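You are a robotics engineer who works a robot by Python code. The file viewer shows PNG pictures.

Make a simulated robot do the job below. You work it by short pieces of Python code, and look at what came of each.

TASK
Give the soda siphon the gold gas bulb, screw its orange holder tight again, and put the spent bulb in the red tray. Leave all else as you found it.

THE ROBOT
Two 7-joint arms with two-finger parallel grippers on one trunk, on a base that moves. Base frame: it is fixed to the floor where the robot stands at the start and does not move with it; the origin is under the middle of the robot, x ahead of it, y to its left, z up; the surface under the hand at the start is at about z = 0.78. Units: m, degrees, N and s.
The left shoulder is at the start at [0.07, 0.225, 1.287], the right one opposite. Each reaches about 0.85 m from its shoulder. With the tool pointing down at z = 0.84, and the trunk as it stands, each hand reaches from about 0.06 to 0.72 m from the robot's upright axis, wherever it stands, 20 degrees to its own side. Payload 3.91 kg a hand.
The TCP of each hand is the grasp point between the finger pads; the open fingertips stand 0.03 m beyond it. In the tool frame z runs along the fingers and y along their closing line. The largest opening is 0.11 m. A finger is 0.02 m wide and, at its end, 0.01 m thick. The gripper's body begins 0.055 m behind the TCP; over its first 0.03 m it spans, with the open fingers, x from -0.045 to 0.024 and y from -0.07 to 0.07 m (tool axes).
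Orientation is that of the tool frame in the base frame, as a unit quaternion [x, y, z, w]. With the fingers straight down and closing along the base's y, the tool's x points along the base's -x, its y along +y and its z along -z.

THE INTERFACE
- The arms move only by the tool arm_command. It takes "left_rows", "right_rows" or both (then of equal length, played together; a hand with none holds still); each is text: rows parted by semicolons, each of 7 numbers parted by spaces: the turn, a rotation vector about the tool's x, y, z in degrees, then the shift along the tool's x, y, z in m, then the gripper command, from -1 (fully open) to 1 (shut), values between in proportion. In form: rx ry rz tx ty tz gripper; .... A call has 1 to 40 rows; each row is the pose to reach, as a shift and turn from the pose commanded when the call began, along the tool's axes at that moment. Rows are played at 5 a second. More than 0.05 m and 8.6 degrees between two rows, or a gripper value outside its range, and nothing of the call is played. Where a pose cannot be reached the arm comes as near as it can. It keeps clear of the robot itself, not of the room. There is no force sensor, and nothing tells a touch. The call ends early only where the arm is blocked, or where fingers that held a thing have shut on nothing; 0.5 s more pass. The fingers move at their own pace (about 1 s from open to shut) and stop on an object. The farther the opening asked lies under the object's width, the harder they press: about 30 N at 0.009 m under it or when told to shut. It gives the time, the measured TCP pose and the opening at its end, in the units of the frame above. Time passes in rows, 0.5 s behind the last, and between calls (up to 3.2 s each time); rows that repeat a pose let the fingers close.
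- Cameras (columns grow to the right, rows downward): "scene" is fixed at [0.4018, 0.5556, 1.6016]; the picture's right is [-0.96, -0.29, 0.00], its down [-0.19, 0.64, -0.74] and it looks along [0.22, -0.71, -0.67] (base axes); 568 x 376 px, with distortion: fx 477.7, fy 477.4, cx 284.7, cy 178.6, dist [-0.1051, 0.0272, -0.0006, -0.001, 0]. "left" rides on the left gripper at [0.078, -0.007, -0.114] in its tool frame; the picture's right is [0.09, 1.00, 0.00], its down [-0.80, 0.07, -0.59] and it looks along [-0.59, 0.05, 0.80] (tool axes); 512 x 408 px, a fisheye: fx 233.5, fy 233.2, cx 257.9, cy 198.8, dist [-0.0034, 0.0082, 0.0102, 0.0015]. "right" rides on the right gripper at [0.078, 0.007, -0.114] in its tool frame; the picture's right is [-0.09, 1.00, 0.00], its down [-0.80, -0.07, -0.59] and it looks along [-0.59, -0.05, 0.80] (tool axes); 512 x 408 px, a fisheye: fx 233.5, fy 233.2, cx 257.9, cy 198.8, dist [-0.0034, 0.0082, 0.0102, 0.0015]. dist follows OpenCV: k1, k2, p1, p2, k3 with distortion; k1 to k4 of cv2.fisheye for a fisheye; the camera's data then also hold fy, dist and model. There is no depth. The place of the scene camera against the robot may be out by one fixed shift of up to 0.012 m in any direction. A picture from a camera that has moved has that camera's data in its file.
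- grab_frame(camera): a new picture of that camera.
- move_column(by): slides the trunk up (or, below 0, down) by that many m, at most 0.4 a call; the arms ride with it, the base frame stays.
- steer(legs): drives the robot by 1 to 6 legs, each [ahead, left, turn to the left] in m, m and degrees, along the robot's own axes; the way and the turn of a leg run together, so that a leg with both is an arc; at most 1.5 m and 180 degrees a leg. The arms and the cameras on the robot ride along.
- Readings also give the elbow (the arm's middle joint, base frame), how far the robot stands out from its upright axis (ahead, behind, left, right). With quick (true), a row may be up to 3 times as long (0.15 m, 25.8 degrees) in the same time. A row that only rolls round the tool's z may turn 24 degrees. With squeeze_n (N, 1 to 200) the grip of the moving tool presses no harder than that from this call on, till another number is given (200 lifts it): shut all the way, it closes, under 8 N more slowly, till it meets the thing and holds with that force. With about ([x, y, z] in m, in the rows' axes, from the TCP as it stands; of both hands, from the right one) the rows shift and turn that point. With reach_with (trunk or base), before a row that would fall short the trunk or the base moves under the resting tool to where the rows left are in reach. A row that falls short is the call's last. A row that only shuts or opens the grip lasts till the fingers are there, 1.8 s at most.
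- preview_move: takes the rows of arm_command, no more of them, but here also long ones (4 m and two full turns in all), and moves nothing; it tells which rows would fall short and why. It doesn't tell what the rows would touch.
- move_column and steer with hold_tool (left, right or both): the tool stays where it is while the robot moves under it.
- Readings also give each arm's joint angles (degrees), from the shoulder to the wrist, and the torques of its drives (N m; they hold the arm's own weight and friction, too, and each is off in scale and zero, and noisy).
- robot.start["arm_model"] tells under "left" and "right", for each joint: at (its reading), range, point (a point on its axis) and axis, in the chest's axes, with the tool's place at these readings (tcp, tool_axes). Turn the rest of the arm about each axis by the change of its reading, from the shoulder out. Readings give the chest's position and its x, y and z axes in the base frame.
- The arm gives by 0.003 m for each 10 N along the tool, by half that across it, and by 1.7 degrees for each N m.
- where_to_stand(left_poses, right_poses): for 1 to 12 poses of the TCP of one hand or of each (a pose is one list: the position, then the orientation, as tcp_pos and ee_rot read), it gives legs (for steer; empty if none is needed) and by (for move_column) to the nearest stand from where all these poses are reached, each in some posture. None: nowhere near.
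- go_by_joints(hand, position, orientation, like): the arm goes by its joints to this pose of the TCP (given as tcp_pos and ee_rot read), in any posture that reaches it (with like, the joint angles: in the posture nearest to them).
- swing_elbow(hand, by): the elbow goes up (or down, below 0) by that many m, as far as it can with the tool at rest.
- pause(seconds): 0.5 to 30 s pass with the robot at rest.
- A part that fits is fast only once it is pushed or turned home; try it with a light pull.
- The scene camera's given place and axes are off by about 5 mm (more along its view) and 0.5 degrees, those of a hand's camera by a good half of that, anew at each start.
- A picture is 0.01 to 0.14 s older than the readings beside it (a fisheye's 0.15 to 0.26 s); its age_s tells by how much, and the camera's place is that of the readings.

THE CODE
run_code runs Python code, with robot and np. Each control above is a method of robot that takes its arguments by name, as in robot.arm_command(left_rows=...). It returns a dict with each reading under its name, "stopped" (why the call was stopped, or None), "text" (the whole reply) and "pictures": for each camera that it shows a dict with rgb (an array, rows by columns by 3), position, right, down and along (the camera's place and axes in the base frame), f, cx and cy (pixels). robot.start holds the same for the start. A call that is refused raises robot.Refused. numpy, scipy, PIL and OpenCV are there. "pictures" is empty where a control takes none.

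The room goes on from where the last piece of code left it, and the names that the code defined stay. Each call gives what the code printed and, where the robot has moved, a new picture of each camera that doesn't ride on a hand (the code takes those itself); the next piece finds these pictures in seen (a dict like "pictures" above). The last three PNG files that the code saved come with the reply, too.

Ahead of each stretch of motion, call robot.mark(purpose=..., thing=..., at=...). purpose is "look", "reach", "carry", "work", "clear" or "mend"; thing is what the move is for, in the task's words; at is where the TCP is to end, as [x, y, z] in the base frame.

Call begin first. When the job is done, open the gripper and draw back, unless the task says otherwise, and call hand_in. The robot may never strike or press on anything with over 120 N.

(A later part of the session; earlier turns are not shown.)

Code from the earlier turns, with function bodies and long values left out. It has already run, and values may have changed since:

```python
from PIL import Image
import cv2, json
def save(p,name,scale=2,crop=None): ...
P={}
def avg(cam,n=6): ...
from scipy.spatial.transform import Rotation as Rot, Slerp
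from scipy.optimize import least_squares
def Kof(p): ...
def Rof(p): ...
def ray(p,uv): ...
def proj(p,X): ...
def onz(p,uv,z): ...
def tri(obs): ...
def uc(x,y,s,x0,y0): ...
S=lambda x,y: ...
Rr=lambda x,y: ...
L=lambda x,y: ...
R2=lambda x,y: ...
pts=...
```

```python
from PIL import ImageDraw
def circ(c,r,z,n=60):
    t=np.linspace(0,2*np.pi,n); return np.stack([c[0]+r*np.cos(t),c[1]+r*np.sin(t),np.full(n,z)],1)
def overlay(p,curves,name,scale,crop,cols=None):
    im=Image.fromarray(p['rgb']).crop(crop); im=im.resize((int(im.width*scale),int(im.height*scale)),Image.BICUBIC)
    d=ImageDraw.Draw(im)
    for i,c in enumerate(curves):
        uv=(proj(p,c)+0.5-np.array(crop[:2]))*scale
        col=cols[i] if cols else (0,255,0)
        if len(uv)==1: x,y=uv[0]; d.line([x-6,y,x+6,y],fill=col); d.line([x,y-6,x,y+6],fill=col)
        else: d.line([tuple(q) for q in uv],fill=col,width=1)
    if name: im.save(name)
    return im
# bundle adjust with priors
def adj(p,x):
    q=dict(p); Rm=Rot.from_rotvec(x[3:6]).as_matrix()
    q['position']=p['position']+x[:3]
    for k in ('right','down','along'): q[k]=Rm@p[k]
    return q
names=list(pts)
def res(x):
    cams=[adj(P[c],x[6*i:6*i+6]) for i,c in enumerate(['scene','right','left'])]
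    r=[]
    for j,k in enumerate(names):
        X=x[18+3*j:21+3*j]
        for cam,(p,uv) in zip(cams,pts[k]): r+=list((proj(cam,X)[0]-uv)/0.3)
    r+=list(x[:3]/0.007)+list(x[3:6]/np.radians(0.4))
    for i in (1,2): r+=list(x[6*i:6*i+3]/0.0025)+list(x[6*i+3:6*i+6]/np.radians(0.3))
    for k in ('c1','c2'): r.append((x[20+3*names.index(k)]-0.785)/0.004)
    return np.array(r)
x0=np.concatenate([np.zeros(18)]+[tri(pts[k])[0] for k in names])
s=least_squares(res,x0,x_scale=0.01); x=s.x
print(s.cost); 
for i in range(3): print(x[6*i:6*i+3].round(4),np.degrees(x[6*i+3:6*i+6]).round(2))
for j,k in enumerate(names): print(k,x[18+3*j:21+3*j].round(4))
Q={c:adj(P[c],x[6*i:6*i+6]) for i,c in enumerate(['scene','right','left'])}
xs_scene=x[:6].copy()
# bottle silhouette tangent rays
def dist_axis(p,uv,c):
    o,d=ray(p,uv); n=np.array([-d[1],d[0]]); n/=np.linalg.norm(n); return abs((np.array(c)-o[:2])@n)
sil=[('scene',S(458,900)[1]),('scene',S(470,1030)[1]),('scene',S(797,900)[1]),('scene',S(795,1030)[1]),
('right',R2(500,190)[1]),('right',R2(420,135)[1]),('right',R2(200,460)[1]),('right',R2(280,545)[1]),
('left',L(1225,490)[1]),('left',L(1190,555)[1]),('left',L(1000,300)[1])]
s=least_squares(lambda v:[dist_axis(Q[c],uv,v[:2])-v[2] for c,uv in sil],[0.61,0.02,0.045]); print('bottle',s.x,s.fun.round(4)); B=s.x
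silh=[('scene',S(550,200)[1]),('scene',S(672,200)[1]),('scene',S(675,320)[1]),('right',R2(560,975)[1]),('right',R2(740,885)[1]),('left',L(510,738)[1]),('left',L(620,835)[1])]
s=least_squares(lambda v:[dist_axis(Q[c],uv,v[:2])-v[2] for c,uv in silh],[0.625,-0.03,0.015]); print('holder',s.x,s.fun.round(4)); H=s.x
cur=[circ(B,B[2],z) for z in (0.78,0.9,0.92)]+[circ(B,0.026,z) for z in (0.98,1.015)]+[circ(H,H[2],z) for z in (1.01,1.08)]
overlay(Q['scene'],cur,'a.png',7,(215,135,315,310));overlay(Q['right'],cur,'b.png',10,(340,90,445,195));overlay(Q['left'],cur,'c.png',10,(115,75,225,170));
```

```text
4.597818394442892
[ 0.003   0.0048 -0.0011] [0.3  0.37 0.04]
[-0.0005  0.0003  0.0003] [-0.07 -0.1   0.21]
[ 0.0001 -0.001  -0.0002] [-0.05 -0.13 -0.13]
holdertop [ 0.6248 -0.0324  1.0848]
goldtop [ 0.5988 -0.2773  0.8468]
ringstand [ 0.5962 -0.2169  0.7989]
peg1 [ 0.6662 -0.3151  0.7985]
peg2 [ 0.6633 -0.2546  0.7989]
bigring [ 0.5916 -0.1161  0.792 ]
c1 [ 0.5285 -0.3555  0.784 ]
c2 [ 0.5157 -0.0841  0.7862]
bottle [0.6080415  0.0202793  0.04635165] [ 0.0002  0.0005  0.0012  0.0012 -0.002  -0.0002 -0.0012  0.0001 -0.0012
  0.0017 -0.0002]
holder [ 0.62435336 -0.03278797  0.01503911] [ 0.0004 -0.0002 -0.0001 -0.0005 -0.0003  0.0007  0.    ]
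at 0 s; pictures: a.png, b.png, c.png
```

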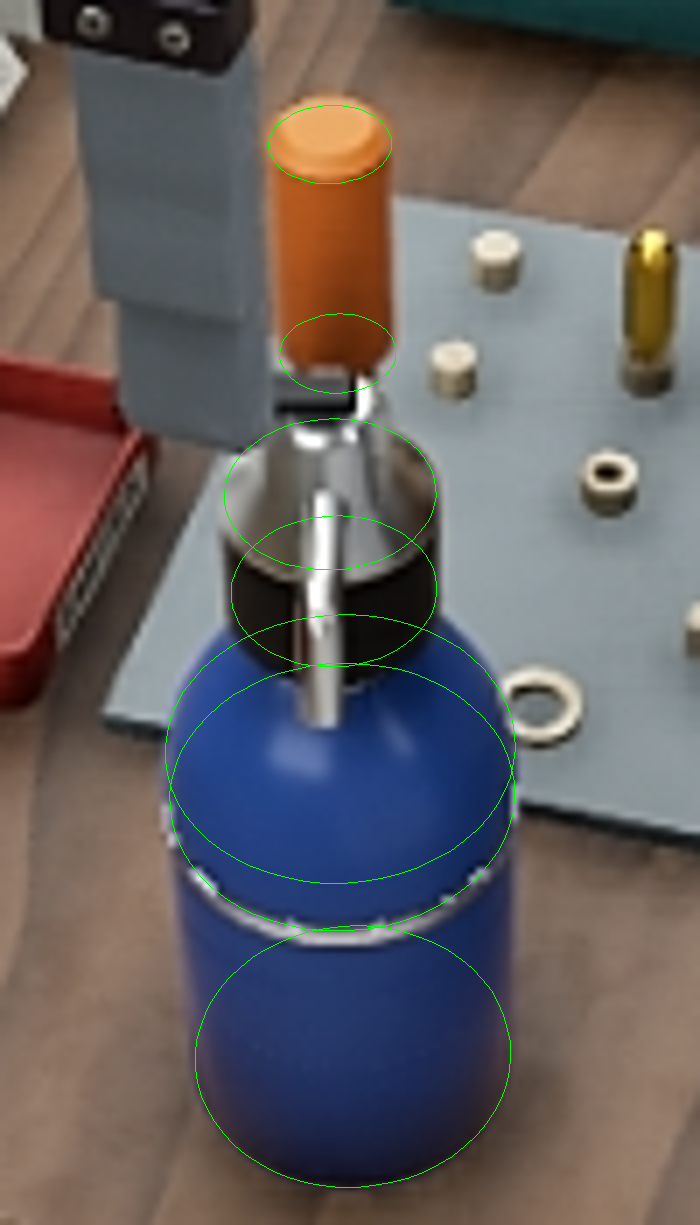

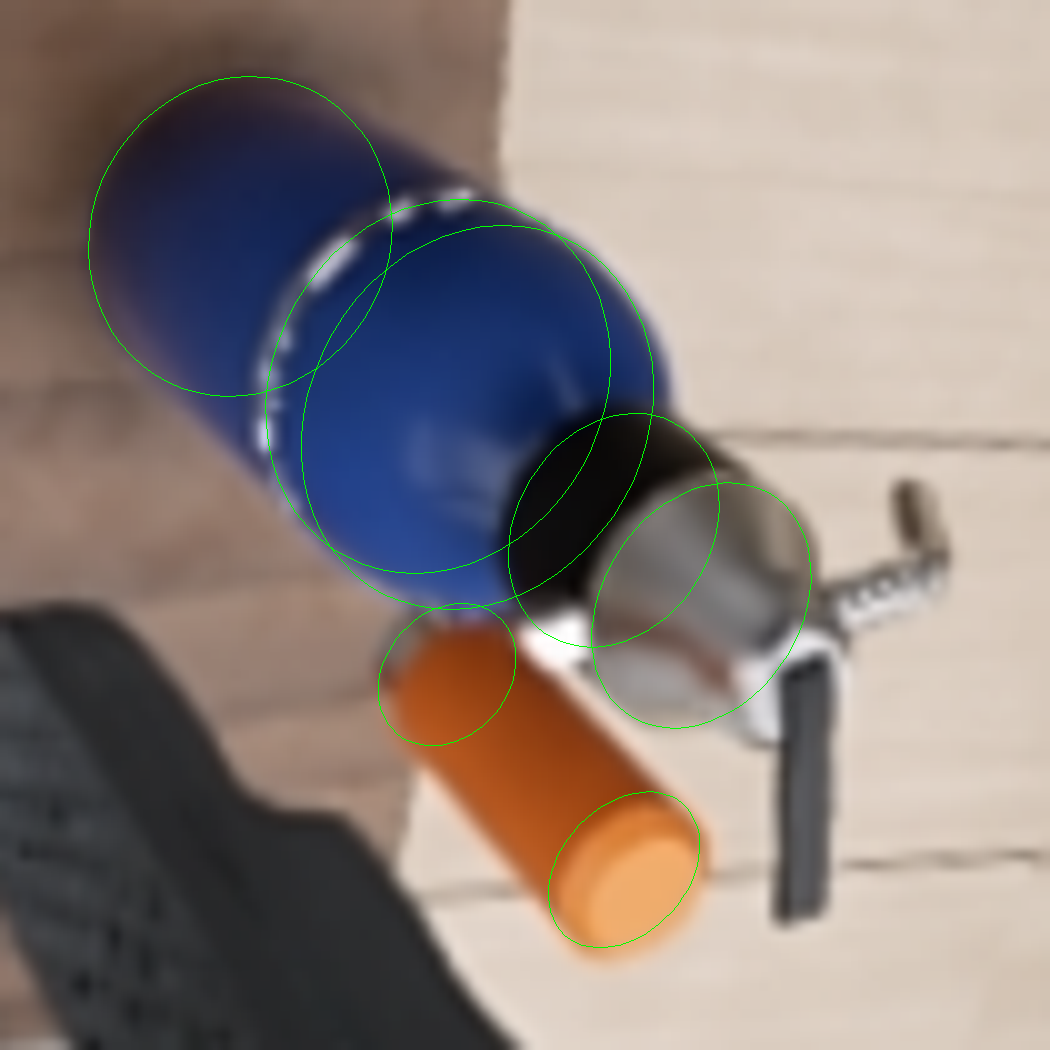

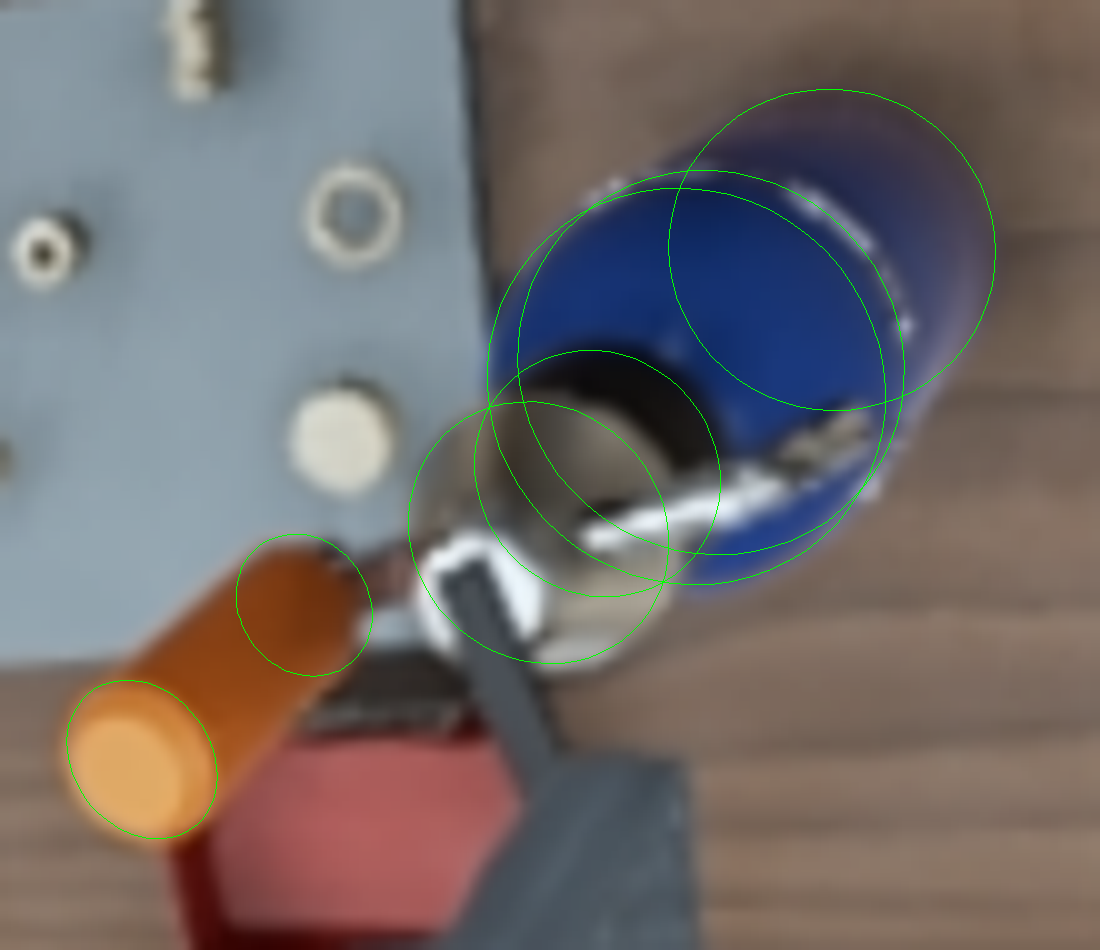

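```python
def T(*o): return tri([(Q[c],uv[1]) for c,uv in o])
print('tray rim', T(('scene',S(222,350)),('right',Rr(470,768))), T(('scene',S(70,600)),('right',Rr(728,745))), T(('scene',S(315,655)),('right',Rr(735,598))))
print([onz(Q['right'],Rr(*u)[1],0.805).round(3) for u in [(460,615),(735,598),(728,745),(470,768)]])
C=lambda x,y:(None,uc(x,y,6,40,40))
print('card bottom',onz(Q['scene'],C(632,1330)[1],0.78),onz(Q['scene'],C(1075,632)[1],0.78))
for z in (0.95,1.0,1.05): print('card top',onz(Q['scene'],C(48,700)[1],z),onz(Q['scene'],C(683,72)[1],z))
AM=robot.start['arm_model']
def fk(hand,q,chest=np.array([0.0057,0,1.287]),full=False):
    m=AM[hand]; Rm=np.eye(3); t=np.zeros(3); ps=[];ax=[]
    for i in range(7):
        a=np.array(m['axis'][i]); a=a/np.linalg.norm(a); p=np.array(m['point'][i])
        ps.append(Rm@p+t+chest); ax.append(Rm@a)
        Ri=Rot.from_rotvec(a*np.radians(q[i]-m['at'][i])).as_matrix()
        t=Rm@(p-Ri@p)+t; Rm=Rm@Ri
    pos=Rm@np.array(m['tcp'])+t+chest; Ro=Rm@np.array(m['tool_axes']).T
    return (pos,Ro,np.array(ps),np.array(ax)) if full else (pos,Ro)
def ik(hand,pos,Ro,chest,q0=None,w=0.002):
    m=AM[hand]; rg=np.array(m['range']); mid=rg.mean(1); half=(rg[:,1]-rg[:,0])/2
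    q0=np.array(m['at'] if q0 is None else q0,float)
    def f(q):
        p,Rr_=fk(hand,q,chest); return np.concatenate([(p-pos)*10,Rot.from_matrix(Rr_@Ro.T).as_rotvec(),w*((q-mid)/half)**3])
    s=least_squares(f,np.clip(q0,rg[:,0]+.1,rg[:,1]-.1),bounds=(rg[:,0],rg[:,1])); return s.x.round(0),round(float(np.linalg.norm(s.fun[:6])),4)
Rdown=np.diag([-1.,1,-1])
def Rz(a): return Rot.from_euler('z',a,degrees=True).as_matrix()
def Ry(a): return Rot.from_euler('y',a,degrees=True).as_matrix()
def Rx(a): return Rot.from_euler('x',a,degrees=True).as_matrix()
def Rside(yaw,pitch=0,up=True):
    R0=np.array([[0,0,1],[0,-1,0],[1,0,0.]]).T if up else np.array([[0,0,-1],[0,1,0],[1,0,0.]]).T
    return Rz(yaw)@Ry(pitch)@R0
for dx,dz in [(0,0),(0.1,0),(0.1,-0.05),(0.15,0)]:
    ch=np.array([0.0057+dx,0,1.287+dz]); print('--',dx,dz)
    for yaw in (0,-20,-45):
        for q0 in ([60,20,-60,80,0,0,0],[60,20,-60,80,0,0,120],[60,20,-60,80,0,0,-120]):
            r=ik('left',np.array([0.608,0.021,0.88]),Rside(yaw),ch,q0)
            if r[1]<0.01: break
        print('L',yaw,r)
    for nm,p in [('hold',[0.6245,-0.033,1.075]),('above',[0.6245,-0.033,1.16]),('gold',[0.599,-0.277,0.85]),('peg',[0.666,-0.315,0.85]),('tray',[0.77,-0.13,0.86])]:
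        print('R',nm,ik('right',np.array(p),Rdown,ch))
```

```text
tray rim (array([ 0.8342, -0.1992,  0.806 ]), [[-0.4, -0.4], [0.0, -0.5]]) (array([ 0.8285, -0.07  ,  0.8116]), [[-0.0, -0.0], [-0.0, -0.1]]) (array([ 0.7456, -0.0733,  0.81  ]), [[-0.3, -0.2], [-0.0, -0.3]])
[array([ 0.75 , -0.203,  0.805]), array([ 0.749, -0.072,  0.805]), array([ 0.833, -0.068,  0.805]), array([ 0.837, -0.199,  0.805])]
card bottom [0.87524928 0.0406434  0.78      ] [ 0.87926074 -0.38158317  0.78      ]
card top [ 1.12530741 -0.03994516  0.95      ] [ 1.13550799 -0.53633575  0.95      ]
card top [1.06992798 0.00620229 1.        ] [ 1.0793445  -0.45203319  1.        ]
card top [1.01454855 0.05234975 1.05      ] [ 1.023181   -0.36773063  1.05      ]
-- 0 0
L 0 (array([  29.,    5.,  -82.,   54.,   64.,  -17., -137.]), 0.0)
L -20 (array([  33.,   19.,  -86.,   64.,   49.,   -6., -128.]), 0.0)
L -45 (array([  40.,   26.,  -89.,   62.,   34.,   18., -118.]), 0.0)
R hold (array([ 108.,   -9., -133.,   43.,  -71.,   46.,  142.]), 0.0)
R above (array([ 120.,  -13., -145.,   44.,  -66.,   63.,  146.]), 0.0)
R gold (array([  77.,   26., -105.,   45.,  -67.,    6.,  112.]), 0.0)
R peg (array([  75.,    8., -147.,   13.,  -45.,   47.,  125.]), 0.0579)
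R tray (array([  73.,   -6., -147.,    9.,  -27.,   34.,  148.]), 0.4903)
-- 0.1 0
L 0 (array([   8.,    9.,  -67.,   75.,   65.,   -2., -157.]), 0.0)
L -20 (array([  19.,   26.,  -82.,   83.,   55.,   -3., -143.]), 0.0)
L -45 (array([  31.,   37.,  -90.,   83.,   38.,   13., -129.]), 0.0)
R hold (array([ 115.,    9., -118.,   81.,  -70.,   28.,  161.]), 0.0)
R above (array([ 127.,    7., -122.,   80.,  -71.,   41.,  160.]), 0.0)
R gold (array([  77.,   46., -103.,   81.,  -66.,   -6.,  125.]), 0.0)
R peg (array([  77.,   37., -104.,   58.,  -66.,    3.,  113.]), 0.0)
R tray (array([  77.,   -8., -147.,   15.,  -48.,   44.,  139.]), 0.0761)
-- 0.1 -0.05
L 0 (array([   9.,   12.,  -68.,   87.,   65.,   -7., -164.]), 0.0)
L -20 (array([  22.,   31.,  -83.,   94.,   54.,  -10., -147.]), 0.0)
L -45 (array([  34.,   42.,  -89.,   94.,   35.,    7., -131.]), 0.0)
R hold (array([ 122.,    8., -120.,   81.,  -71.,   36.,  161.]), 0.0)
R above (array([ 134.,    4., -125.,   77.,  -72.,   50.,  157.]), 0.0)
R gold (array([  87.,   48., -110.,   88.,  -68.,   -1.,  130.]), 0.0)
R peg (array([  87.,   40., -111.,   66.,  -68.,    7.,  118.]), 0.0)
R tray (array([  83.,   -8., -147.,   18.,  -55.,   48.,  136.]), 0.0294)
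-- 0.15 0
L 0 (array([  -1.,   10.,  -64.,   82.,   65.,    4., -163.]), 0.0)
L -20 (array([  11.,   28.,  -79.,   89.,   56.,    0., -150.]), 0.0)
L -45 (array([  26.,   40.,  -90.,   90.,   40.,   13., -135.]), 0.0)
R hold (array([ 117.,   14., -115.,   95.,  -70.,   25.,  170.]), 0.0)
R above (array([ 130.,   13., -117.,   94.,  -71.,   38.,  168.]), 0.0)
R gold (array([  74.,   53., -102.,   94.,  -66.,  -11.,  129.]), 0.0)
R peg (array([  77.,   47., -103.,   75.,  -66.,   -3.,  118.]), 0.0)
R tray (array([  78.,    2., -112.,   30.,  -68.,   13.,  122.]), 0.0)
at 0 s; pictures: none, as the robot has not moved
```

```python
def camfrom(hand,pos,Ro):
    p0=P[hand]; t0=np.array(robot.start[hand+'_tcp_pos']); R0=Rot.from_quat(robot.start[hand+'_ee_rot']).as_matrix()
    q=dict(p0); M=Ro@R0.T
    q['position']=pos+M@(p0['position']-t0)
    for k in ('right','down','along'): q[k]=M@p0[k]
    return q
for yaw in (0,-10,-20):
  for pitch in (0,-5,-10):
    Ro=Rside(yaw,pitch); c=camfrom('left',np.array([0.608,0.021,0.91])-0.008*Ro[:,2],Ro)
    print(yaw,pitch,proj(c,[[0.6245,-0.0326,z] for z in (1.0,1.015,1.03)]+[[0.608,0.021,1.0]]).round(0).tolist())
print('base front',[onz(Q['right'],(765/2.5,36/2.5),z).round(3) for z in (0.1,0.3)])
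CMD={}; GR={'left':-1.,'right':-1.}
def meas(r,h): return np.array(r[h+'_tcp_pos']),Rot.from_quat(r[h+'_ee_rot']).as_matrix()
def sync(r,hs=('left','right')):
    for h in hs: CMD[h]=meas(r,h)
def g_of(w): return 1-2*w/0.11
def rows_of(h,poses,base=None):
    p0,R0=base or CMD[h]; out=[]
    for p,Ro,g in poses:
        rv=Rot.from_matrix(R0.T@Ro).as_rotvec(degrees=True); t=R0.T@(np.array(p)-p0)
        out.append(' '.join(f'{v:.3f}' for v in rv)+' '+' '.join(f'{v:.5f}' for v in t)+f' {g:.3f}')
    return '; '.join(out)
def show(r,hs=('left','right')):
    print('t',r['time'],'stopped',r['stopped'])
    for h in hs:
        p,Ro=meas(r,h)
        print(h,p,'err mm',((p-CMD[h][0])*1000).round(1),'rot err',Rot.from_matrix(Ro@CMD[h][1].T).as_rotvec(degrees=True).round(2),'open',r[h+'_opening'])
        print('   q',r[h+'_joint angles'],'tau',r[h+'_joint torques'],'elbow',r[h+'_elbow'])
LOG=[]
def play(left=None,right=None,quiet=False,**kw):
    global last
    a={}
    if left: a['left_rows']=rows_of('left',left)
    if right: a['right_rows']=rows_of('right',right)
    r=robot.arm_command(**a,**kw); last=r; LOG.append({k:v for k,v in r.items() if k!='pictures'})
    for h,ps in (('left',left),('right',right)):
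        if ps: CMD[h]=(np.array(ps[-1][0],float),ps[-1][1]); GR[h]=ps[-1][2]
    if not quiet or r['stopped']: show(r)
    if r['stopped']: print(r['text']); raise RuntimeError('stopped')
    return r
def ease(n,a=0.25):
    t=(np.arange(n)+0.5)/n; v=np.minimum(1,np.minimum(t/a,(1-t)/a)); s=np.cumsum(v); return s/s[-1]
def bez(ctrl,s):
    c=[np.array(x,float) for x in ctrl]
    while len(c)>1: c=[(1-s)*a+s*b for a,b in zip(c[:-1],c[1:])]
    return c[0]
def steps(h,poses):
    ps=[CMD[h]]+[(p,R_) for p,R_,g in poses]
    return max(np.linalg.norm(a[0]-b[0]) for a,b in zip(ps[:-1],ps[1:])),max(np.degrees(Rot.from_matrix(a[1].T@b[1]).magnitude()) for a,b in zip(ps[:-1],ps[1:]))
def pq(p,Ro): return [*map(float,p),*map(float,Rot.from_matrix(Ro).as_quat())]
print(robot.where_to_stand(left_poses=[pq([0.6,0.021,0.91],Rside(-10))],right_poses=[pq([0.6245,-0.033,1.075],Rdown),pq([0.6245,-0.033,1.16],Rdown),pq([0.666,-0.315,0.85],Rdown),pq([0.78,-0.135,0.82],Ry(-45)@Rdown)])['text'])
```

```text
0 0 [[362.0, 49.0], [367.0, 25.0], [370.0, 2.0], [273.0, 29.0]]
0 -5 [[357.0, 51.0], [360.0, 29.0], [363.0, 7.0], [272.0, 31.0]]
0 -10 [[352.0, 54.0], [354.0, 33.0], [356.0, 13.0], [271.0, 34.0]]
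-10 0 [[351.0, 47.0], [355.0, 25.0], [358.0, 2.0], [273.0, 29.0]]
-10 -5 [[346.0, 51.0], [349.0, 29.0], [352.0, 8.0], [272.0, 31.0]]
-10 -10 [[342.0, 55.0], [344.0, 35.0], [346.0, 15.0], [271.0, 34.0]]
-20 0 [[339.0, 45.0], [343.0, 24.0], [346.0, 2.0], [273.0, 29.0]]
-20 -5 [[335.0, 50.0], [337.0, 29.0], [340.0, 9.0], [272.0, 31.0]]
-20 -10 [[331.0, 55.0], [333.0, 35.0], [335.0, 17.0], [271.0, 34.0]]
base front [array([0.255, 0.002, 0.1  ]), array([ 0.283, -0.038,  0.3  ])]
legs: [[0.15, 0.0, 0.0]]
by: -0.1
at 0 s; pictures: scene
```

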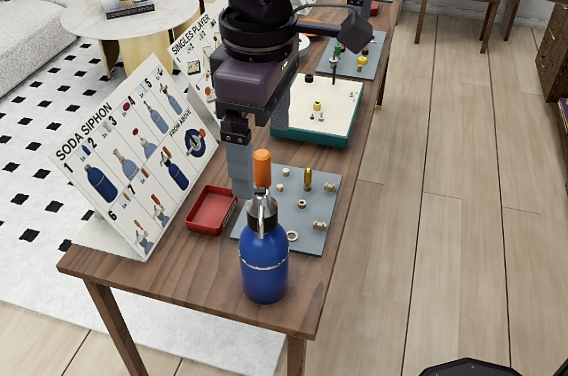

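```python
for dx,dz in [(0.11,0),(0.13,0),(0.13,-0.05),(0.15,0),(0.15,-0.1)]:
    ch=np.array([0.0057+dx,0,1.287+dz]); print('--',dx,dz)
    for yaw in (-15,-25):
        Ro=Rside(yaw)
        print('L',yaw,ik('left',np.array([0.608,0.021,0.91])-0.008*Ro[:,2],Ro,ch,[19,26,-82,83,55,-3,-143]),ik('left',np.array([0.608,0.021,0.92])-0.10*Ro[:,2],Ro,ch,[19,26,-82,83,55,-3,-143]))
    for nm,p,Ro in [('hold',[0.6245,-0.033,1.075],Rz(20)@Rdown),('above',[0.6245,-0.033,1.16],Rz(20)@Rdown),('gold',[0.599,-0.277,0.85],Rdown),('peg',[0.666,-0.315,0.85],Rdown),('tray45',[0.77,-0.135,0.83],Ry(-45)@Rdown),('tray45d',[0.775,-0.165,0.83],Rz(55)@Ry(-50)@Rdown),('tray45y',[0.785,-0.165,0.83],Rz(90)@Ry(-50)@Rdown)]:
        print('R',nm,ik('right',np.array(p),Ro,ch))
```

```text
-- 0.11 0
L -15 (array([  14.,   26.,  -78.,   91.,   58.,   -6., -152.]), 0.0) (array([  -3.,   32.,  -72.,  105.,   59.,    3., -162.]), 0.0)
L -25 (array([  21.,   33.,  -84.,   93.,   52.,   -4., -144.]), 0.0) (array([   5.,   43.,  -78.,  107.,   54.,    3., -152.]), 0.0)
R hold (array([ 117.,   10., -120.,   85.,  -68.,   29.,  144.]), 0.0)
R above (array([ 129.,    7., -123.,   84.,  -68.,   42.,  143.]), 0.0)
R gold (array([  76.,   47., -103.,   84.,  -66.,   -7.,  126.]), 0.0)
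R peg (array([  77.,   39., -104.,   62.,  -66.,    2.,  114.]), 0.0)
R tray45 (array([ 34.,  23., -54.,  70.,  -6., -44.,  62.]), 0.0)
R tray45d (array([ 52.,  29., -68.,  45., -36.,  18.,  38.]), 0.0)
R tray45y (array([  63.,   10., -125.,    7.,    0.,   65.,   63.]), 0.1732)
-- 0.13 0
L -15 (array([  10.,   26.,  -77.,   94.,   59.,   -4., -155.]), 0.0) (array([  -7.,   32.,  -72.,  107.,   60.,    5., -164.]), 0.0)
L -25 (array([  18.,   34.,  -83.,   96.,   53.,   -3., -147.]), 0.0) (array([   1.,   44.,  -77.,  109.,   55.,    5., -155.]), 0.0)
R hold (array([ 118.,   12., -118.,   90.,  -67.,   27.,  147.]), 0.0)
R above (array([ 131.,   10., -121.,   89.,  -68.,   40.,  146.]), 0.0)
R gold (array([  75.,   50., -103.,   89.,  -66.,   -9.,  128.]), 0.0)
R peg (array([  77.,   43., -104.,   69.,  -66.,   -1.,  117.]), 0.0)
R tray45 (array([ 30.,  25., -53.,  75.,  -4., -46.,  60.]), 0.0)
R tray45d (array([ 47.,  33., -64.,  53., -36.,  14.,  37.]), 0.0)
R tray45y (array([  62.,   10., -125.,    7.,    0.,   69.,   62.]), 0.0891)
-- 0.13 -0.05
L -15 (array([  12.,   30.,  -77.,  104.,   59.,  -10., -160.]), 0.0) (array([  -6.,   35.,  -72.,  117.,   60.,    0., -170.]), 0.0)
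L -25 (array([  21.,   38.,  -84.,  106.,   52.,   -9., -150.]), 0.0) (array([   3.,   48.,  -78.,  119.,   55.,   -0., -159.]), 0.0)
R hold (array([ 125.,   11., -120.,   90.,  -68.,   35.,  147.]), 0.0)
R above (array([ 138.,    8., -123.,   86.,  -69.,   49.,  144.]), 0.0)
R gold (array([  87.,   52., -110.,   95.,  -68.,   -4.,  133.]), 0.0)
R peg (array([  87.,   45., -110.,   75.,  -68.,    4.,  121.]), 0.0)
R tray45 (array([ 31.,  28., -50.,  83., -11., -52.,  64.]), 0.0)
R tray45d (array([ 50.,  39., -65.,  63., -37.,  11.,  44.]), 0.0)
R tray45y (array([  71.,   16., -125.,   20.,   -8.,   71.,   58.]), 0.0)
-- 0.15 0
L -15 (array([   7.,   27.,  -75.,   96.,   59.,   -2., -157.]), 0.0) (array([ -10.,   33.,  -71.,  108.,   60.,    8., -166.]), 0.0)
L -25 (array([  14.,   35.,  -82.,   98.,   54.,   -2., -149.]), 0.0) (array([  -2.,   44.,  -77.,  110.,   55.,    7., -157.]), 0.0)
R hold (array([ 119.,   13., -117.,   96.,  -67.,   26.,  151.]), 0.0)
R above (array([ 131.,   12., -119.,   94.,  -68.,   39.,  149.]), 0.0)
R gold (array([  74.,   53., -102.,   94.,  -66.,  -11.,  129.]), 0.0)
R peg (array([  77.,   47., -103.,   75.,  -66.,   -3.,  118.]), 0.0)
R tray45 (array([ 26.,  27., -52.,  80.,  -1., -48.,  58.]), 0.0)
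R tray45d (array([ 44.,  37., -62.,  60., -35.,  11.,  38.]), 0.0)
R tray45y (array([  61.,   11., -125.,    7.,    0.,   73.,   61.]), 0.007)
-- 0.15 -0.1
L -15 (array([  10.,   32.,  -76.,  115.,   60.,  -14., -168.]), 0.0) (array([  20.,   39., -104.,  125.,   84.,  -11., -172.]), 0.0174)
L -25 (array([  20.,   42.,  -83.,  117.,   54.,  -14., -156.]), 0.0) (array([   1.,   52.,  -78.,  130.,   56.,   -3., -166.]), 0.0)
R hold (array([ 134.,   11., -119.,   94.,  -68.,   42.,  149.]), 0.0)
R above (array([ 146.,    7., -124.,   87.,  -70.,   56.,  143.]), 0.0)
R gold (array([  99.,   56., -116.,  105.,  -71.,    0.,  138.]), 0.0)
R peg (array([  98.,   50., -116.,   86.,  -70.,    6.,  126.]), 0.0)
R tray45 (array([ 29.,  31., -45.,  94., -19., -59.,  68.]), 0.0)
R tray45d (array([ 52.,  47., -66.,  77., -39.,   8.,  52.]), 0.0)
R tray45y (array([  78.,   26., -107.,   38.,  -45.,   57.,   29.]), 0.0)
at 0 s; pictures: none, as the robot has not moved
```

```python
robot.mark(purpose="reach",thing="soda siphon",at=[0.663,0.181,1.295])
r=robot.steer(legs=[[0.12,0,0]]); print(r['text']); last=r
sync(r)
P1={c:avg(c,4) for c in P}
save(P1['right'],'a.png',2.5); save(P1['left'],'b.png',2.5)
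```

```text
time: 2.1
left_tcp_pos: [0.6639, 0.1807, 1.2941]
left_ee_rot: [0.001, 1.0, 0.0, -0.002]
left_opening: 0.1101
left_joint angles: [145.5, 12.2, -139.7, 71.8, -83.9, 59.7, 127.7]
left_joint torques: [16.67, 0.2, 3.48, -5.42, 0.03, -0.16, 0.03]
left_elbow: [0.3718, 0.2741, 1.5225]
right_tcp_pos: [0.6336, -0.2589, 1.2534]
right_ee_rot: [0.001, 1.0, 0.0, -0.002]
right_opening: 0.1099
right_joint angles: [147.0, 29.8, -137.4, 86.2, -83.9, 47.1, 128.2]
right_joint torques: [13.05, -4.06, 6.1, -8.59, -0.14, -0.15, -0.07]
right_elbow: [0.3496, -0.3651, 1.5031]
trunk travel left (down, up): [-0.782, 0.158]
robot x, y, heading: [0.1176, -0.0004, -0.1]
stands out: [0.597, 0.265, 0.353, 0.444]
chest position: [0.1277, -0.0006, 1.2875]
chest axes: [[1.0, -0.0017, -0.0056], [0.0017, 1.0, 0.0005], [0.0056, -0.0006, 1.0]]
at 2 s; pictures: scene, a.png, b.png
```

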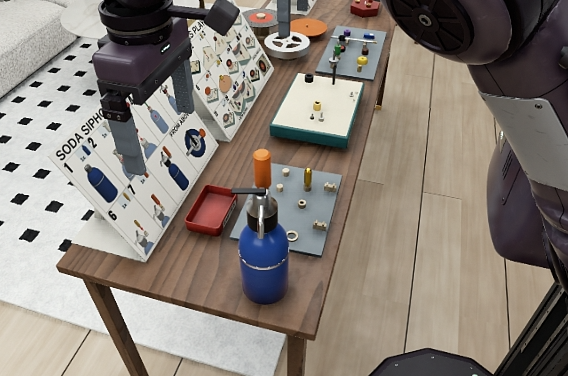

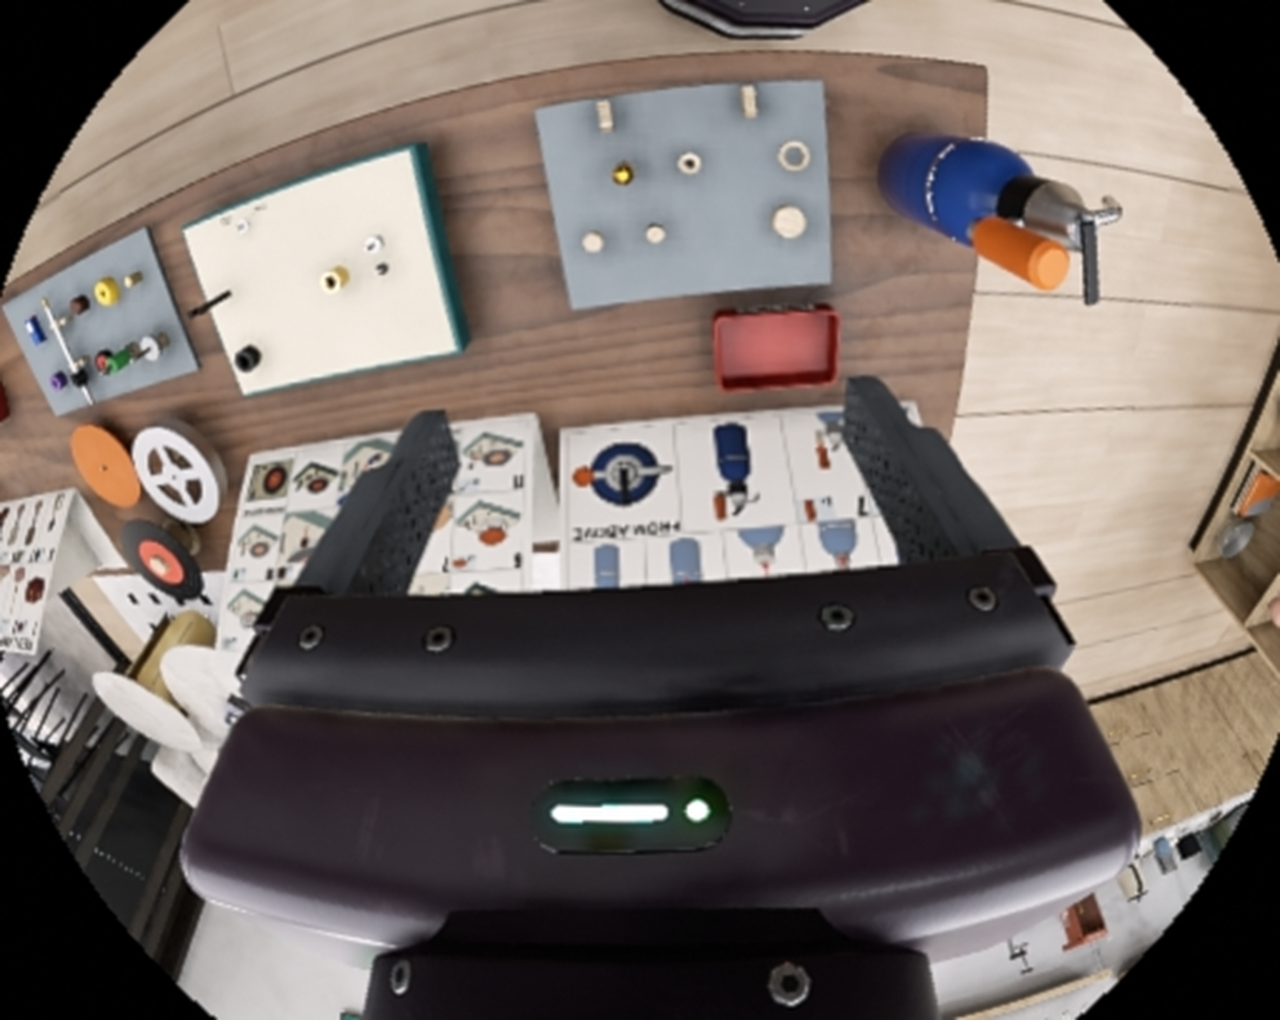

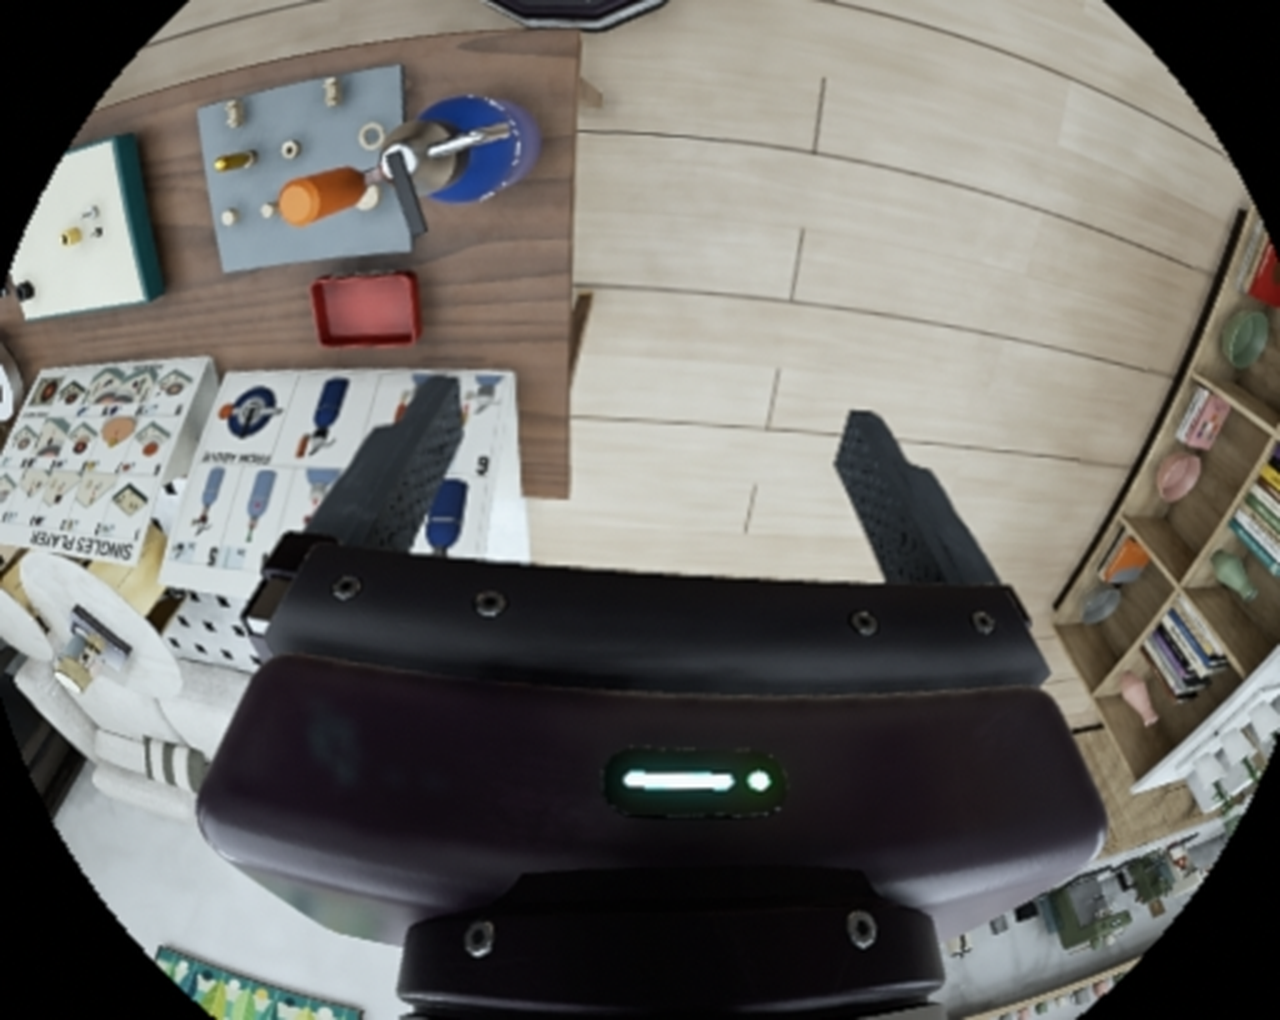

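```python
CMD['left']=(CMD['left'][0],Rdown.copy()); CMD['right']=(CMD['right'][0],Rdown.copy())
Bc=np.array([0.608,0.021,0.91]); RL=Rside(-15)
Lpre=Bc-0.10*RL[:,2]
n=32; ss=ease(n,0.15)
Lp=[(bez([CMD['left'][0],[0.60,0.22,1.12],[0.48,0.11,0.94],Lpre],s),Rz(-15*s)@Ry(-90*s)@Rz(-180*s)@Rdown,-1) for s in ss]
print(np.allclose(Lp[-1][1],RL))
Hc=np.array([0.6245,-0.0326])
Rp=[(bez([CMD['right'][0],[0.63,-0.2,1.22],[0.6245,-0.0326,1.19],[*Hc,1.135]],s),Rz(15*s)@Rdown,-1+s*(g_of(0.05)+1)) for s in ease(n,0.4)]
print(steps('left',Lp),steps('right',Rp))
def handpts(p,Ro,w=0.11):
    pts_=[[x,y,z] for x in(-0.01,0.01) for y in(-w/2-0.012,-w/2,w/2,w/2+0.012) for z in(0.03,0,-0.03)]+[[x,y,z] for x in(-0.045,0.024) for y in(-0.075,0,0.075) for z in(-0.055,-0.1)]+[[x,y,z] for x in(0.06,0.11) for y in(-0.03,0.03) for z in(-0.09,-0.15)]
    return np.array(pts_)@Ro.T+p
print([round(min([np.hypot(*(q[:2]-Bc[:2])) if q[2]<1.1 else 9 for q in handpts(p,Ro)]),3) for p,Ro,g in Lp])
print(robot.preview_move(left_rows=rows_of('left',Lp),right_rows=rows_of('right',Rp))['text'])
```

```text
True
(np.float64(0.02080413101678288), np.float64(7.885321622237647)) (np.float64(0.01678201120841614), np.float64(0.7811228641171722))
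[9, 9, 9, 9, 9, 9, 9, 9, 9, np.float64(0.139), np.float64(0.126), np.float64(0.132), np.float64(0.136), np.float64(0.14), np.float64(0.127), np.float64(0.113), np.float64(0.098), np.float64(0.084), np.float64(0.072), np.float64(0.064), np.float64(0.061), np.float64(0.062), np.float64(0.063), np.float64(0.067), np.float64(0.073), np.float64(0.077), np.float64(0.081), np.float64(0.085), np.float64(0.087), np.float64(0.088), np.float64(0.089), np.float64(0.089)]
left hand would fall short: row 28 (row 28: the arm would meet the robot's body; short by 0.007 m and 285.0 degrees; another posture of the arm reaches the last pose; with reach_with the robot looks for a place from which the rows are in reach)
at 2 s; pictures: scene
```

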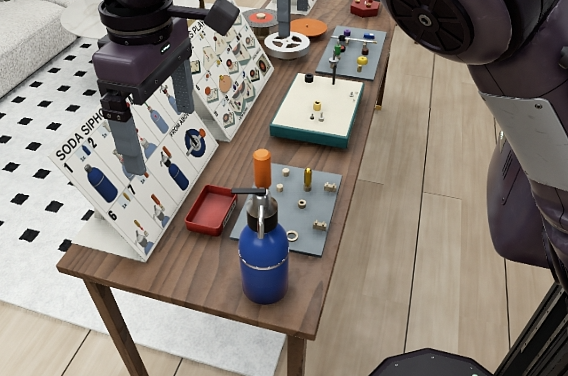

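```python
def leftpath(yaw,pitch=0,c1=[0.62,0.24,1.14],n=32,back=0.09,lead=1.0):
    RL=Rside(yaw,pitch); Lpre=Bc-back*RL[:,2]; ss=ease(n,0.15)
    c2=Lpre-0.03*RL[:,2]+np.array([0,0.08,0.04])
    Lp=[(bez([CMD['left'][0],c1,c2,Lpre],s),Rz(yaw*s)@Ry((pitch-90)*s)@Rz(-180*s**lead)@Rdown,-1) for s in ss]
    fin=[(Lpre+(back-0.008)*s*RL[:,2],RL,-1) for s in (0.25,0.5,0.75,1)]
    return Lp,fin
for yaw,pitch in [(-15,0),(-20,0),(-25,0),(-30,0),(-40,0),(-15,10),(-20,10),(-20,5)]:
    Lp,fin=leftpath(yaw,pitch)
    print(yaw,pitch,round(min([min([np.hypot(*(q[:2]-Bc[:2])) if q[2]<1.1 else 9 for q in handpts(p,Ro)]) for p,Ro,g in Lp]),3),robot.preview_move(left_rows=rows_of('left',Lp+fin))['text'])
```

```text
-15 0 0.059 left hand would fall short: row 28 (row 28: the arm would meet the robot's body; short by 0.009 m and 284.0 degrees; another posture of the arm reaches the last pose; with reach_with the robot looks for a place from which the rows are in reach)
-20 0 0.062 left hand would fall short: row 27 (row 27: the arm would meet the robot's body; short by 0.01 m and 276.0 degrees; another posture of the arm reaches the last pose; with reach_with the robot looks for a place from which the rows are in reach)
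-25 0 0.066 left hand would fall short: row 27 (row 27: the arm would meet the robot's body; short by 0.01 m and 269.0 degrees; another posture of the arm reaches the last pose; with reach_with the robot looks for a place from which the rows are in reach)
-30 0 0.069 left hand would fall short: row 26 (row 26: the arm would meet the robot's body; short by 0.01 m and 264.0 degrees; another posture of the arm reaches the last pose; with reach_with the robot looks for a place from which the rows are in reach)
-40 0 0.076 left hand would fall short: row 25 (row 25: the arm would meet the robot's body; short by 0.01 m and 257.0 degrees; another posture of the arm reaches the last pose; with reach_with the robot looks for a place from which the rows are in reach)
-15 10 0.053 left hand would fall short: row 21, 28 (row 21: joint 3 at its end (1 is at the shoulder); short by 0.004 m and 2.0 degrees; another posture of the arm reaches the last pose; with reach_with the robot looks for a place from which the rows are in reach)
-20 10 0.056 left hand would fall short: row 27 (row 27: the arm would meet the robot's body; short by 0.011 m and 294.0 degrees; another posture of the arm reaches the last pose; with reach_with the robot looks for a place from which the rows are in reach)
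-20 5 0.06 left hand would fall short: row 27 (row 27: the arm would meet the robot's body; short by 0.01 m and 278.0 degrees; another posture of the arm reaches the last pose; with reach_with the robot looks for a place from which the rows are in reach)
at 2 s; pictures: scene
```

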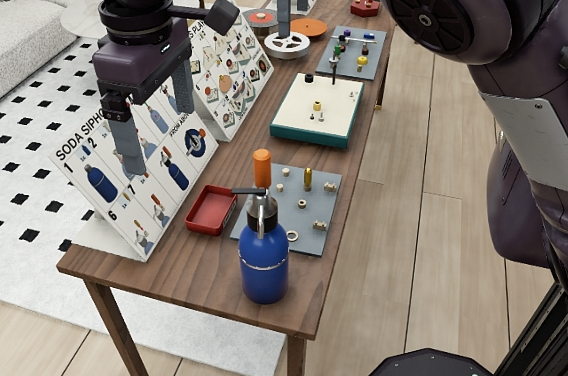

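```python
CH=np.array(last['chest position'])+np.array([0.003,0,0])
def simik(hand,q,poses,ch,sub=4):
    q=np.array(q,float); rg=np.array(AM[hand]['range']); out=[]
    for p,Ro,g in poses:
        for it in range(12):
            pos,Rc,ps,ax=fk(hand,q,ch,True)
            J=np.vstack([np.cross(ax,pos-ps).T,ax.T]); e=np.concatenate([p-pos,Rot.from_matrix(Ro@Rc.T).as_rotvec()])
            q=np.clip(q+0.5*np.degrees(J.T@np.linalg.solve(J@J.T+1e-5*np.eye(6),e)),rg[:,0],rg[:,1])
        out.append(q.copy())
    return np.array(out)
Lp,fin=leftpath(-20,0)
print(simik('left',last['left_joint angles'],Lp+fin,CH)[::3].round(0))
qa=np.array(last['left_joint angles'])
RL=Rside(-20); Lpre=Bc-0.095*RL[:,2]
qb,_=ik('left',Lpre,RL,CH,[19,26,-82,83,55,-3,-143]); print(qb)
for s in np.linspace(0,1,11):
    p,Ro,ps,ax=fk('left',qa+(qb-qa)*s,CH,True); print(round(s,1),p.round(3),Ro[:,2].round(2),Ro[:,0].round(2),ps[3].round(2))
```

```text
[[ 145.   13. -139.   73.  -83.   59.  128.]
 [ 146.   23. -134.   87.  -75.   47.  129.]
 [ 149.   35. -135.  107.  -63.   29.  121.]
 [ 150.   42. -139.  123.  -55.   10.  107.]
 [ 148.   46. -146.  135.  -46.  -12.   89.]
 [ 135.   50. -147.  141.  -37.  -38.   62.]
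 [ 106.   62. -147.  142.   17.  -58.  -18.]
 [  74.   46. -147.  131.   80.  -51.  -87.]
 [  51.   42. -132.  120.   84.  -35. -117.]
 [  38.   37. -122.  107.   84.  -21. -136.]
 [  33.   34. -118.  100.   84.  -15. -145.]
 [  35.   31. -115.   95.   79.  -18. -142.]]
[  -1.   37.  -75.  105.   57.    5. -158.]
0.0 [0.662 0.183 1.3  ] [ 0.01  0.   -1.  ] [-1.   -0.   -0.01] [0.37 0.28 1.52]
0.1 [0.676 0.13  1.183] [-0.11 -0.11 -0.99] [-0.71  0.7  -0.  ] [0.43 0.29 1.47]
0.2 [0.658 0.064 1.08 ] [-0.21 -0.28 -0.94] [-0.1   0.96 -0.26] [0.46 0.3  1.41]
0.3 [ 0.615 -0.009  1.006] [-0.3  -0.49 -0.82] [ 0.44  0.69 -0.58] [0.48 0.31 1.34]
0.4 [ 0.567 -0.077  0.967] [-0.34 -0.71 -0.62] [ 0.76  0.18 -0.62] [0.48 0.32 1.27]
0.5 [ 0.53  -0.129  0.96 ] [-0.28 -0.89 -0.37] [ 0.93 -0.16 -0.33] [0.46 0.33 1.2 ]
0.6 [ 0.513 -0.155  0.969] [-0.11 -0.99 -0.11] [ 0.99 -0.12  0.11] [0.43 0.34 1.14]
0.7 [ 0.517 -0.149  0.977] [ 0.16 -0.98  0.08] [0.86 0.18 0.48] [0.38 0.36 1.09]
0.8 [ 0.53  -0.11   0.972] [ 0.47 -0.87  0.17] [0.53 0.43 0.73] [0.32 0.37 1.06]
0.9 [ 0.535 -0.041  0.948] [ 0.75 -0.65  0.13] [0.16 0.37 0.91] [0.26 0.38 1.04]
1.0 [0.517 0.051 0.912] [ 0.94 -0.35  0.01] [-0.01 -0.    1.  ] [0.2  0.39 1.04]
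at 2 s; pictures: none, as the robot has not moved
```

```python
def leftpath2(yaw,c1,c2,pe=1.0,re=1.0,n=32,back=0.095,pitch=0):
    RL=Rside(yaw,pitch); Lpre=Bc-back*RL[:,2]; ss=ease(n,0.12)
    Lp=[(bez([CMD['left'][0],c1,c2,Lpre],s),Rz(yaw*s**2)@Ry((pitch-90)*s**pe)@Rz(-180*(1-(1-s)**re))@Rdown,-1) for s in np.clip(ss,0,1)]
    fin=[(Lpre+(back-0.008)*s*RL[:,2],RL,-1) for s in (0.25,0.5,0.75,1)]
    return Lp,fin
def clear_b(Lp): return round(min([min([np.hypot(*(q[:2]-Bc[:2])) if q[2]<1.1 else 9 for q in handpts(p,Ro)]) for p,Ro,g in Lp]),3)
for c1,c2,pe in [([0.72,0.25,1.05],[0.56,0.2,0.92],1.0),([0.68,0.24,1.02],[0.54,0.18,0.92],1.5),([0.66,0.22,1.05],[0.53,0.17,0.92],2.0),([0.75,0.27,1.05],[0.56,0.22,0.92],1.3)]:
    Lp,fin=leftpath2(-20,c1,c2,pe,re=1.1)
    print(c1,c2,pe,clear_b(Lp),steps('left',Lp),robot.preview_move(left_rows=rows_of('left',Lp+fin))['text'])
    print(simik('left',last['left_joint angles'],Lp+fin,CH)[3::4].round(0))
```

```text
[0.72, 0.25, 1.05] [0.56, 0.2, 0.92] 1.0 0.05 (np.float64(0.024386192804885107), np.float64(7.844921794381196)) left hand would fall short: row 27 (row 27: the arm would meet the robot's body; short by 0.012 m and 276.0 degrees; another posture of the arm reaches the last pose; with reach_with the robot looks for a place from which the rows are in reach)
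[[ 143.   23. -135.   86.  -71.   44.  128.]
 [ 142.   34. -140.  106.  -54.   18.  112.]
 [ 138.   39. -147.  119.  -41.   -9.   88.]
 [ 124.   48. -147.  127.  -28.  -39.   49.]
 [  96.   55. -147.  128.   30.  -56.  -33.]
 [  68.   40. -147.  117.   84.  -48.  -98.]
 [  40.   38. -125.  106.   84.  -24. -134.]
 [  31.   34. -117.  100.   84.  -14. -146.]
 [  37.   29. -111.   90.   73.  -20. -138.]]
[0.68, 0.24, 1.02] [0.54, 0.18, 0.92] 1.5 0.049 (np.float64(0.026203956937174616), np.float64(7.988214102720549)) left hand would fall short: row 27 (row 27: the arm would meet the robot's body; short by 0.01 m and 277.0 degrees; another posture of the arm reaches the last pose; with reach_with the robot looks for a place from which the rows are in reach)
[[ 142.   21. -137.   83.  -73.   49.  125.]
 [ 139.   30. -139.  101.  -58.   29.  111.]
 [ 137.   34. -146.  116.  -45.    6.   90.]
 [ 127.   38. -147.  126.  -37.  -23.   62.]
 [ 111.   44. -147.  131.  -14.  -53.   14.]
 [  73.   41. -147.  123.   73.  -55.  -92.]
 [  43.   37. -127.  109.   84.  -29. -135.]
 [  32.   34. -117.  100.   84.  -14. -146.]
 [  37.   29. -111.   90.   74.  -20. -138.]]
[0.66, 0.22, 1.05] [0.53, 0.17, 0.92] 2.0 0.048 (np.float64(0.02403873259327983), np.float64(8.40687296462414)) left hand would fall short: row 27 (row 27: the arm would meet the robot's body; short by 0.009 m and 281.0 degrees; another posture of the arm reaches the last pose; with reach_with the robot looks for a place from which the rows are in reach)
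[[ 143.   19. -137.   82.  -75.   51.  124.]
 [ 140.   27. -139.   98.  -61.   36.  110.]
 [ 137.   31. -144.  112.  -49.   17.   91.]
 [ 132.   32. -147.  124.  -40.   -8.   68.]
 [ 119.   33. -147.  131.  -32.  -40.   38.]
 [ 126.  -11. -147.  144.   29.  -74.   10.]
 [  85.    2. -147.  116.  -52. -105.   30.]
 [  74.    1. -147.  105.  -59. -115.   24.]
 [  76.   -7. -147.   90.  -77. -108.   44.]]
[0.75, 0.27, 1.05] [0.56, 0.22, 0.92] 1.3 0.051 (np.float64(0.02506872888352542), np.float64(7.8996990911421285)) left hand would fall short: row 27 (row 27: the arm would meet the robot's body; short by 0.013 m and 274.0 degrees; another posture of the arm reaches the last pose; with reach_with the robot looks for a place from which the rows are in reach)
[[ 142.   19. -138.   80.  -73.   49.  123.]
 [ 139.   30. -141.   96.  -56.   28.  107.]
 [ 137.   36. -147.  111.  -43.    4.   85.]
 [ 127.   46. -147.  122.  -34.  -25.   52.]
 [ 107.   55. -147.  128.   -1.  -51.   -8.]
 [  74.   45. -147.  121.   71.  -50.  -90.]
 [  44.   38. -128.  108.   84.  -27. -134.]
 [  32.   34. -117.  100.   84.  -14. -146.]
 [  37.   29. -111.   90.   74.  -20. -138.]]
at 2 s; pictures: scene
```

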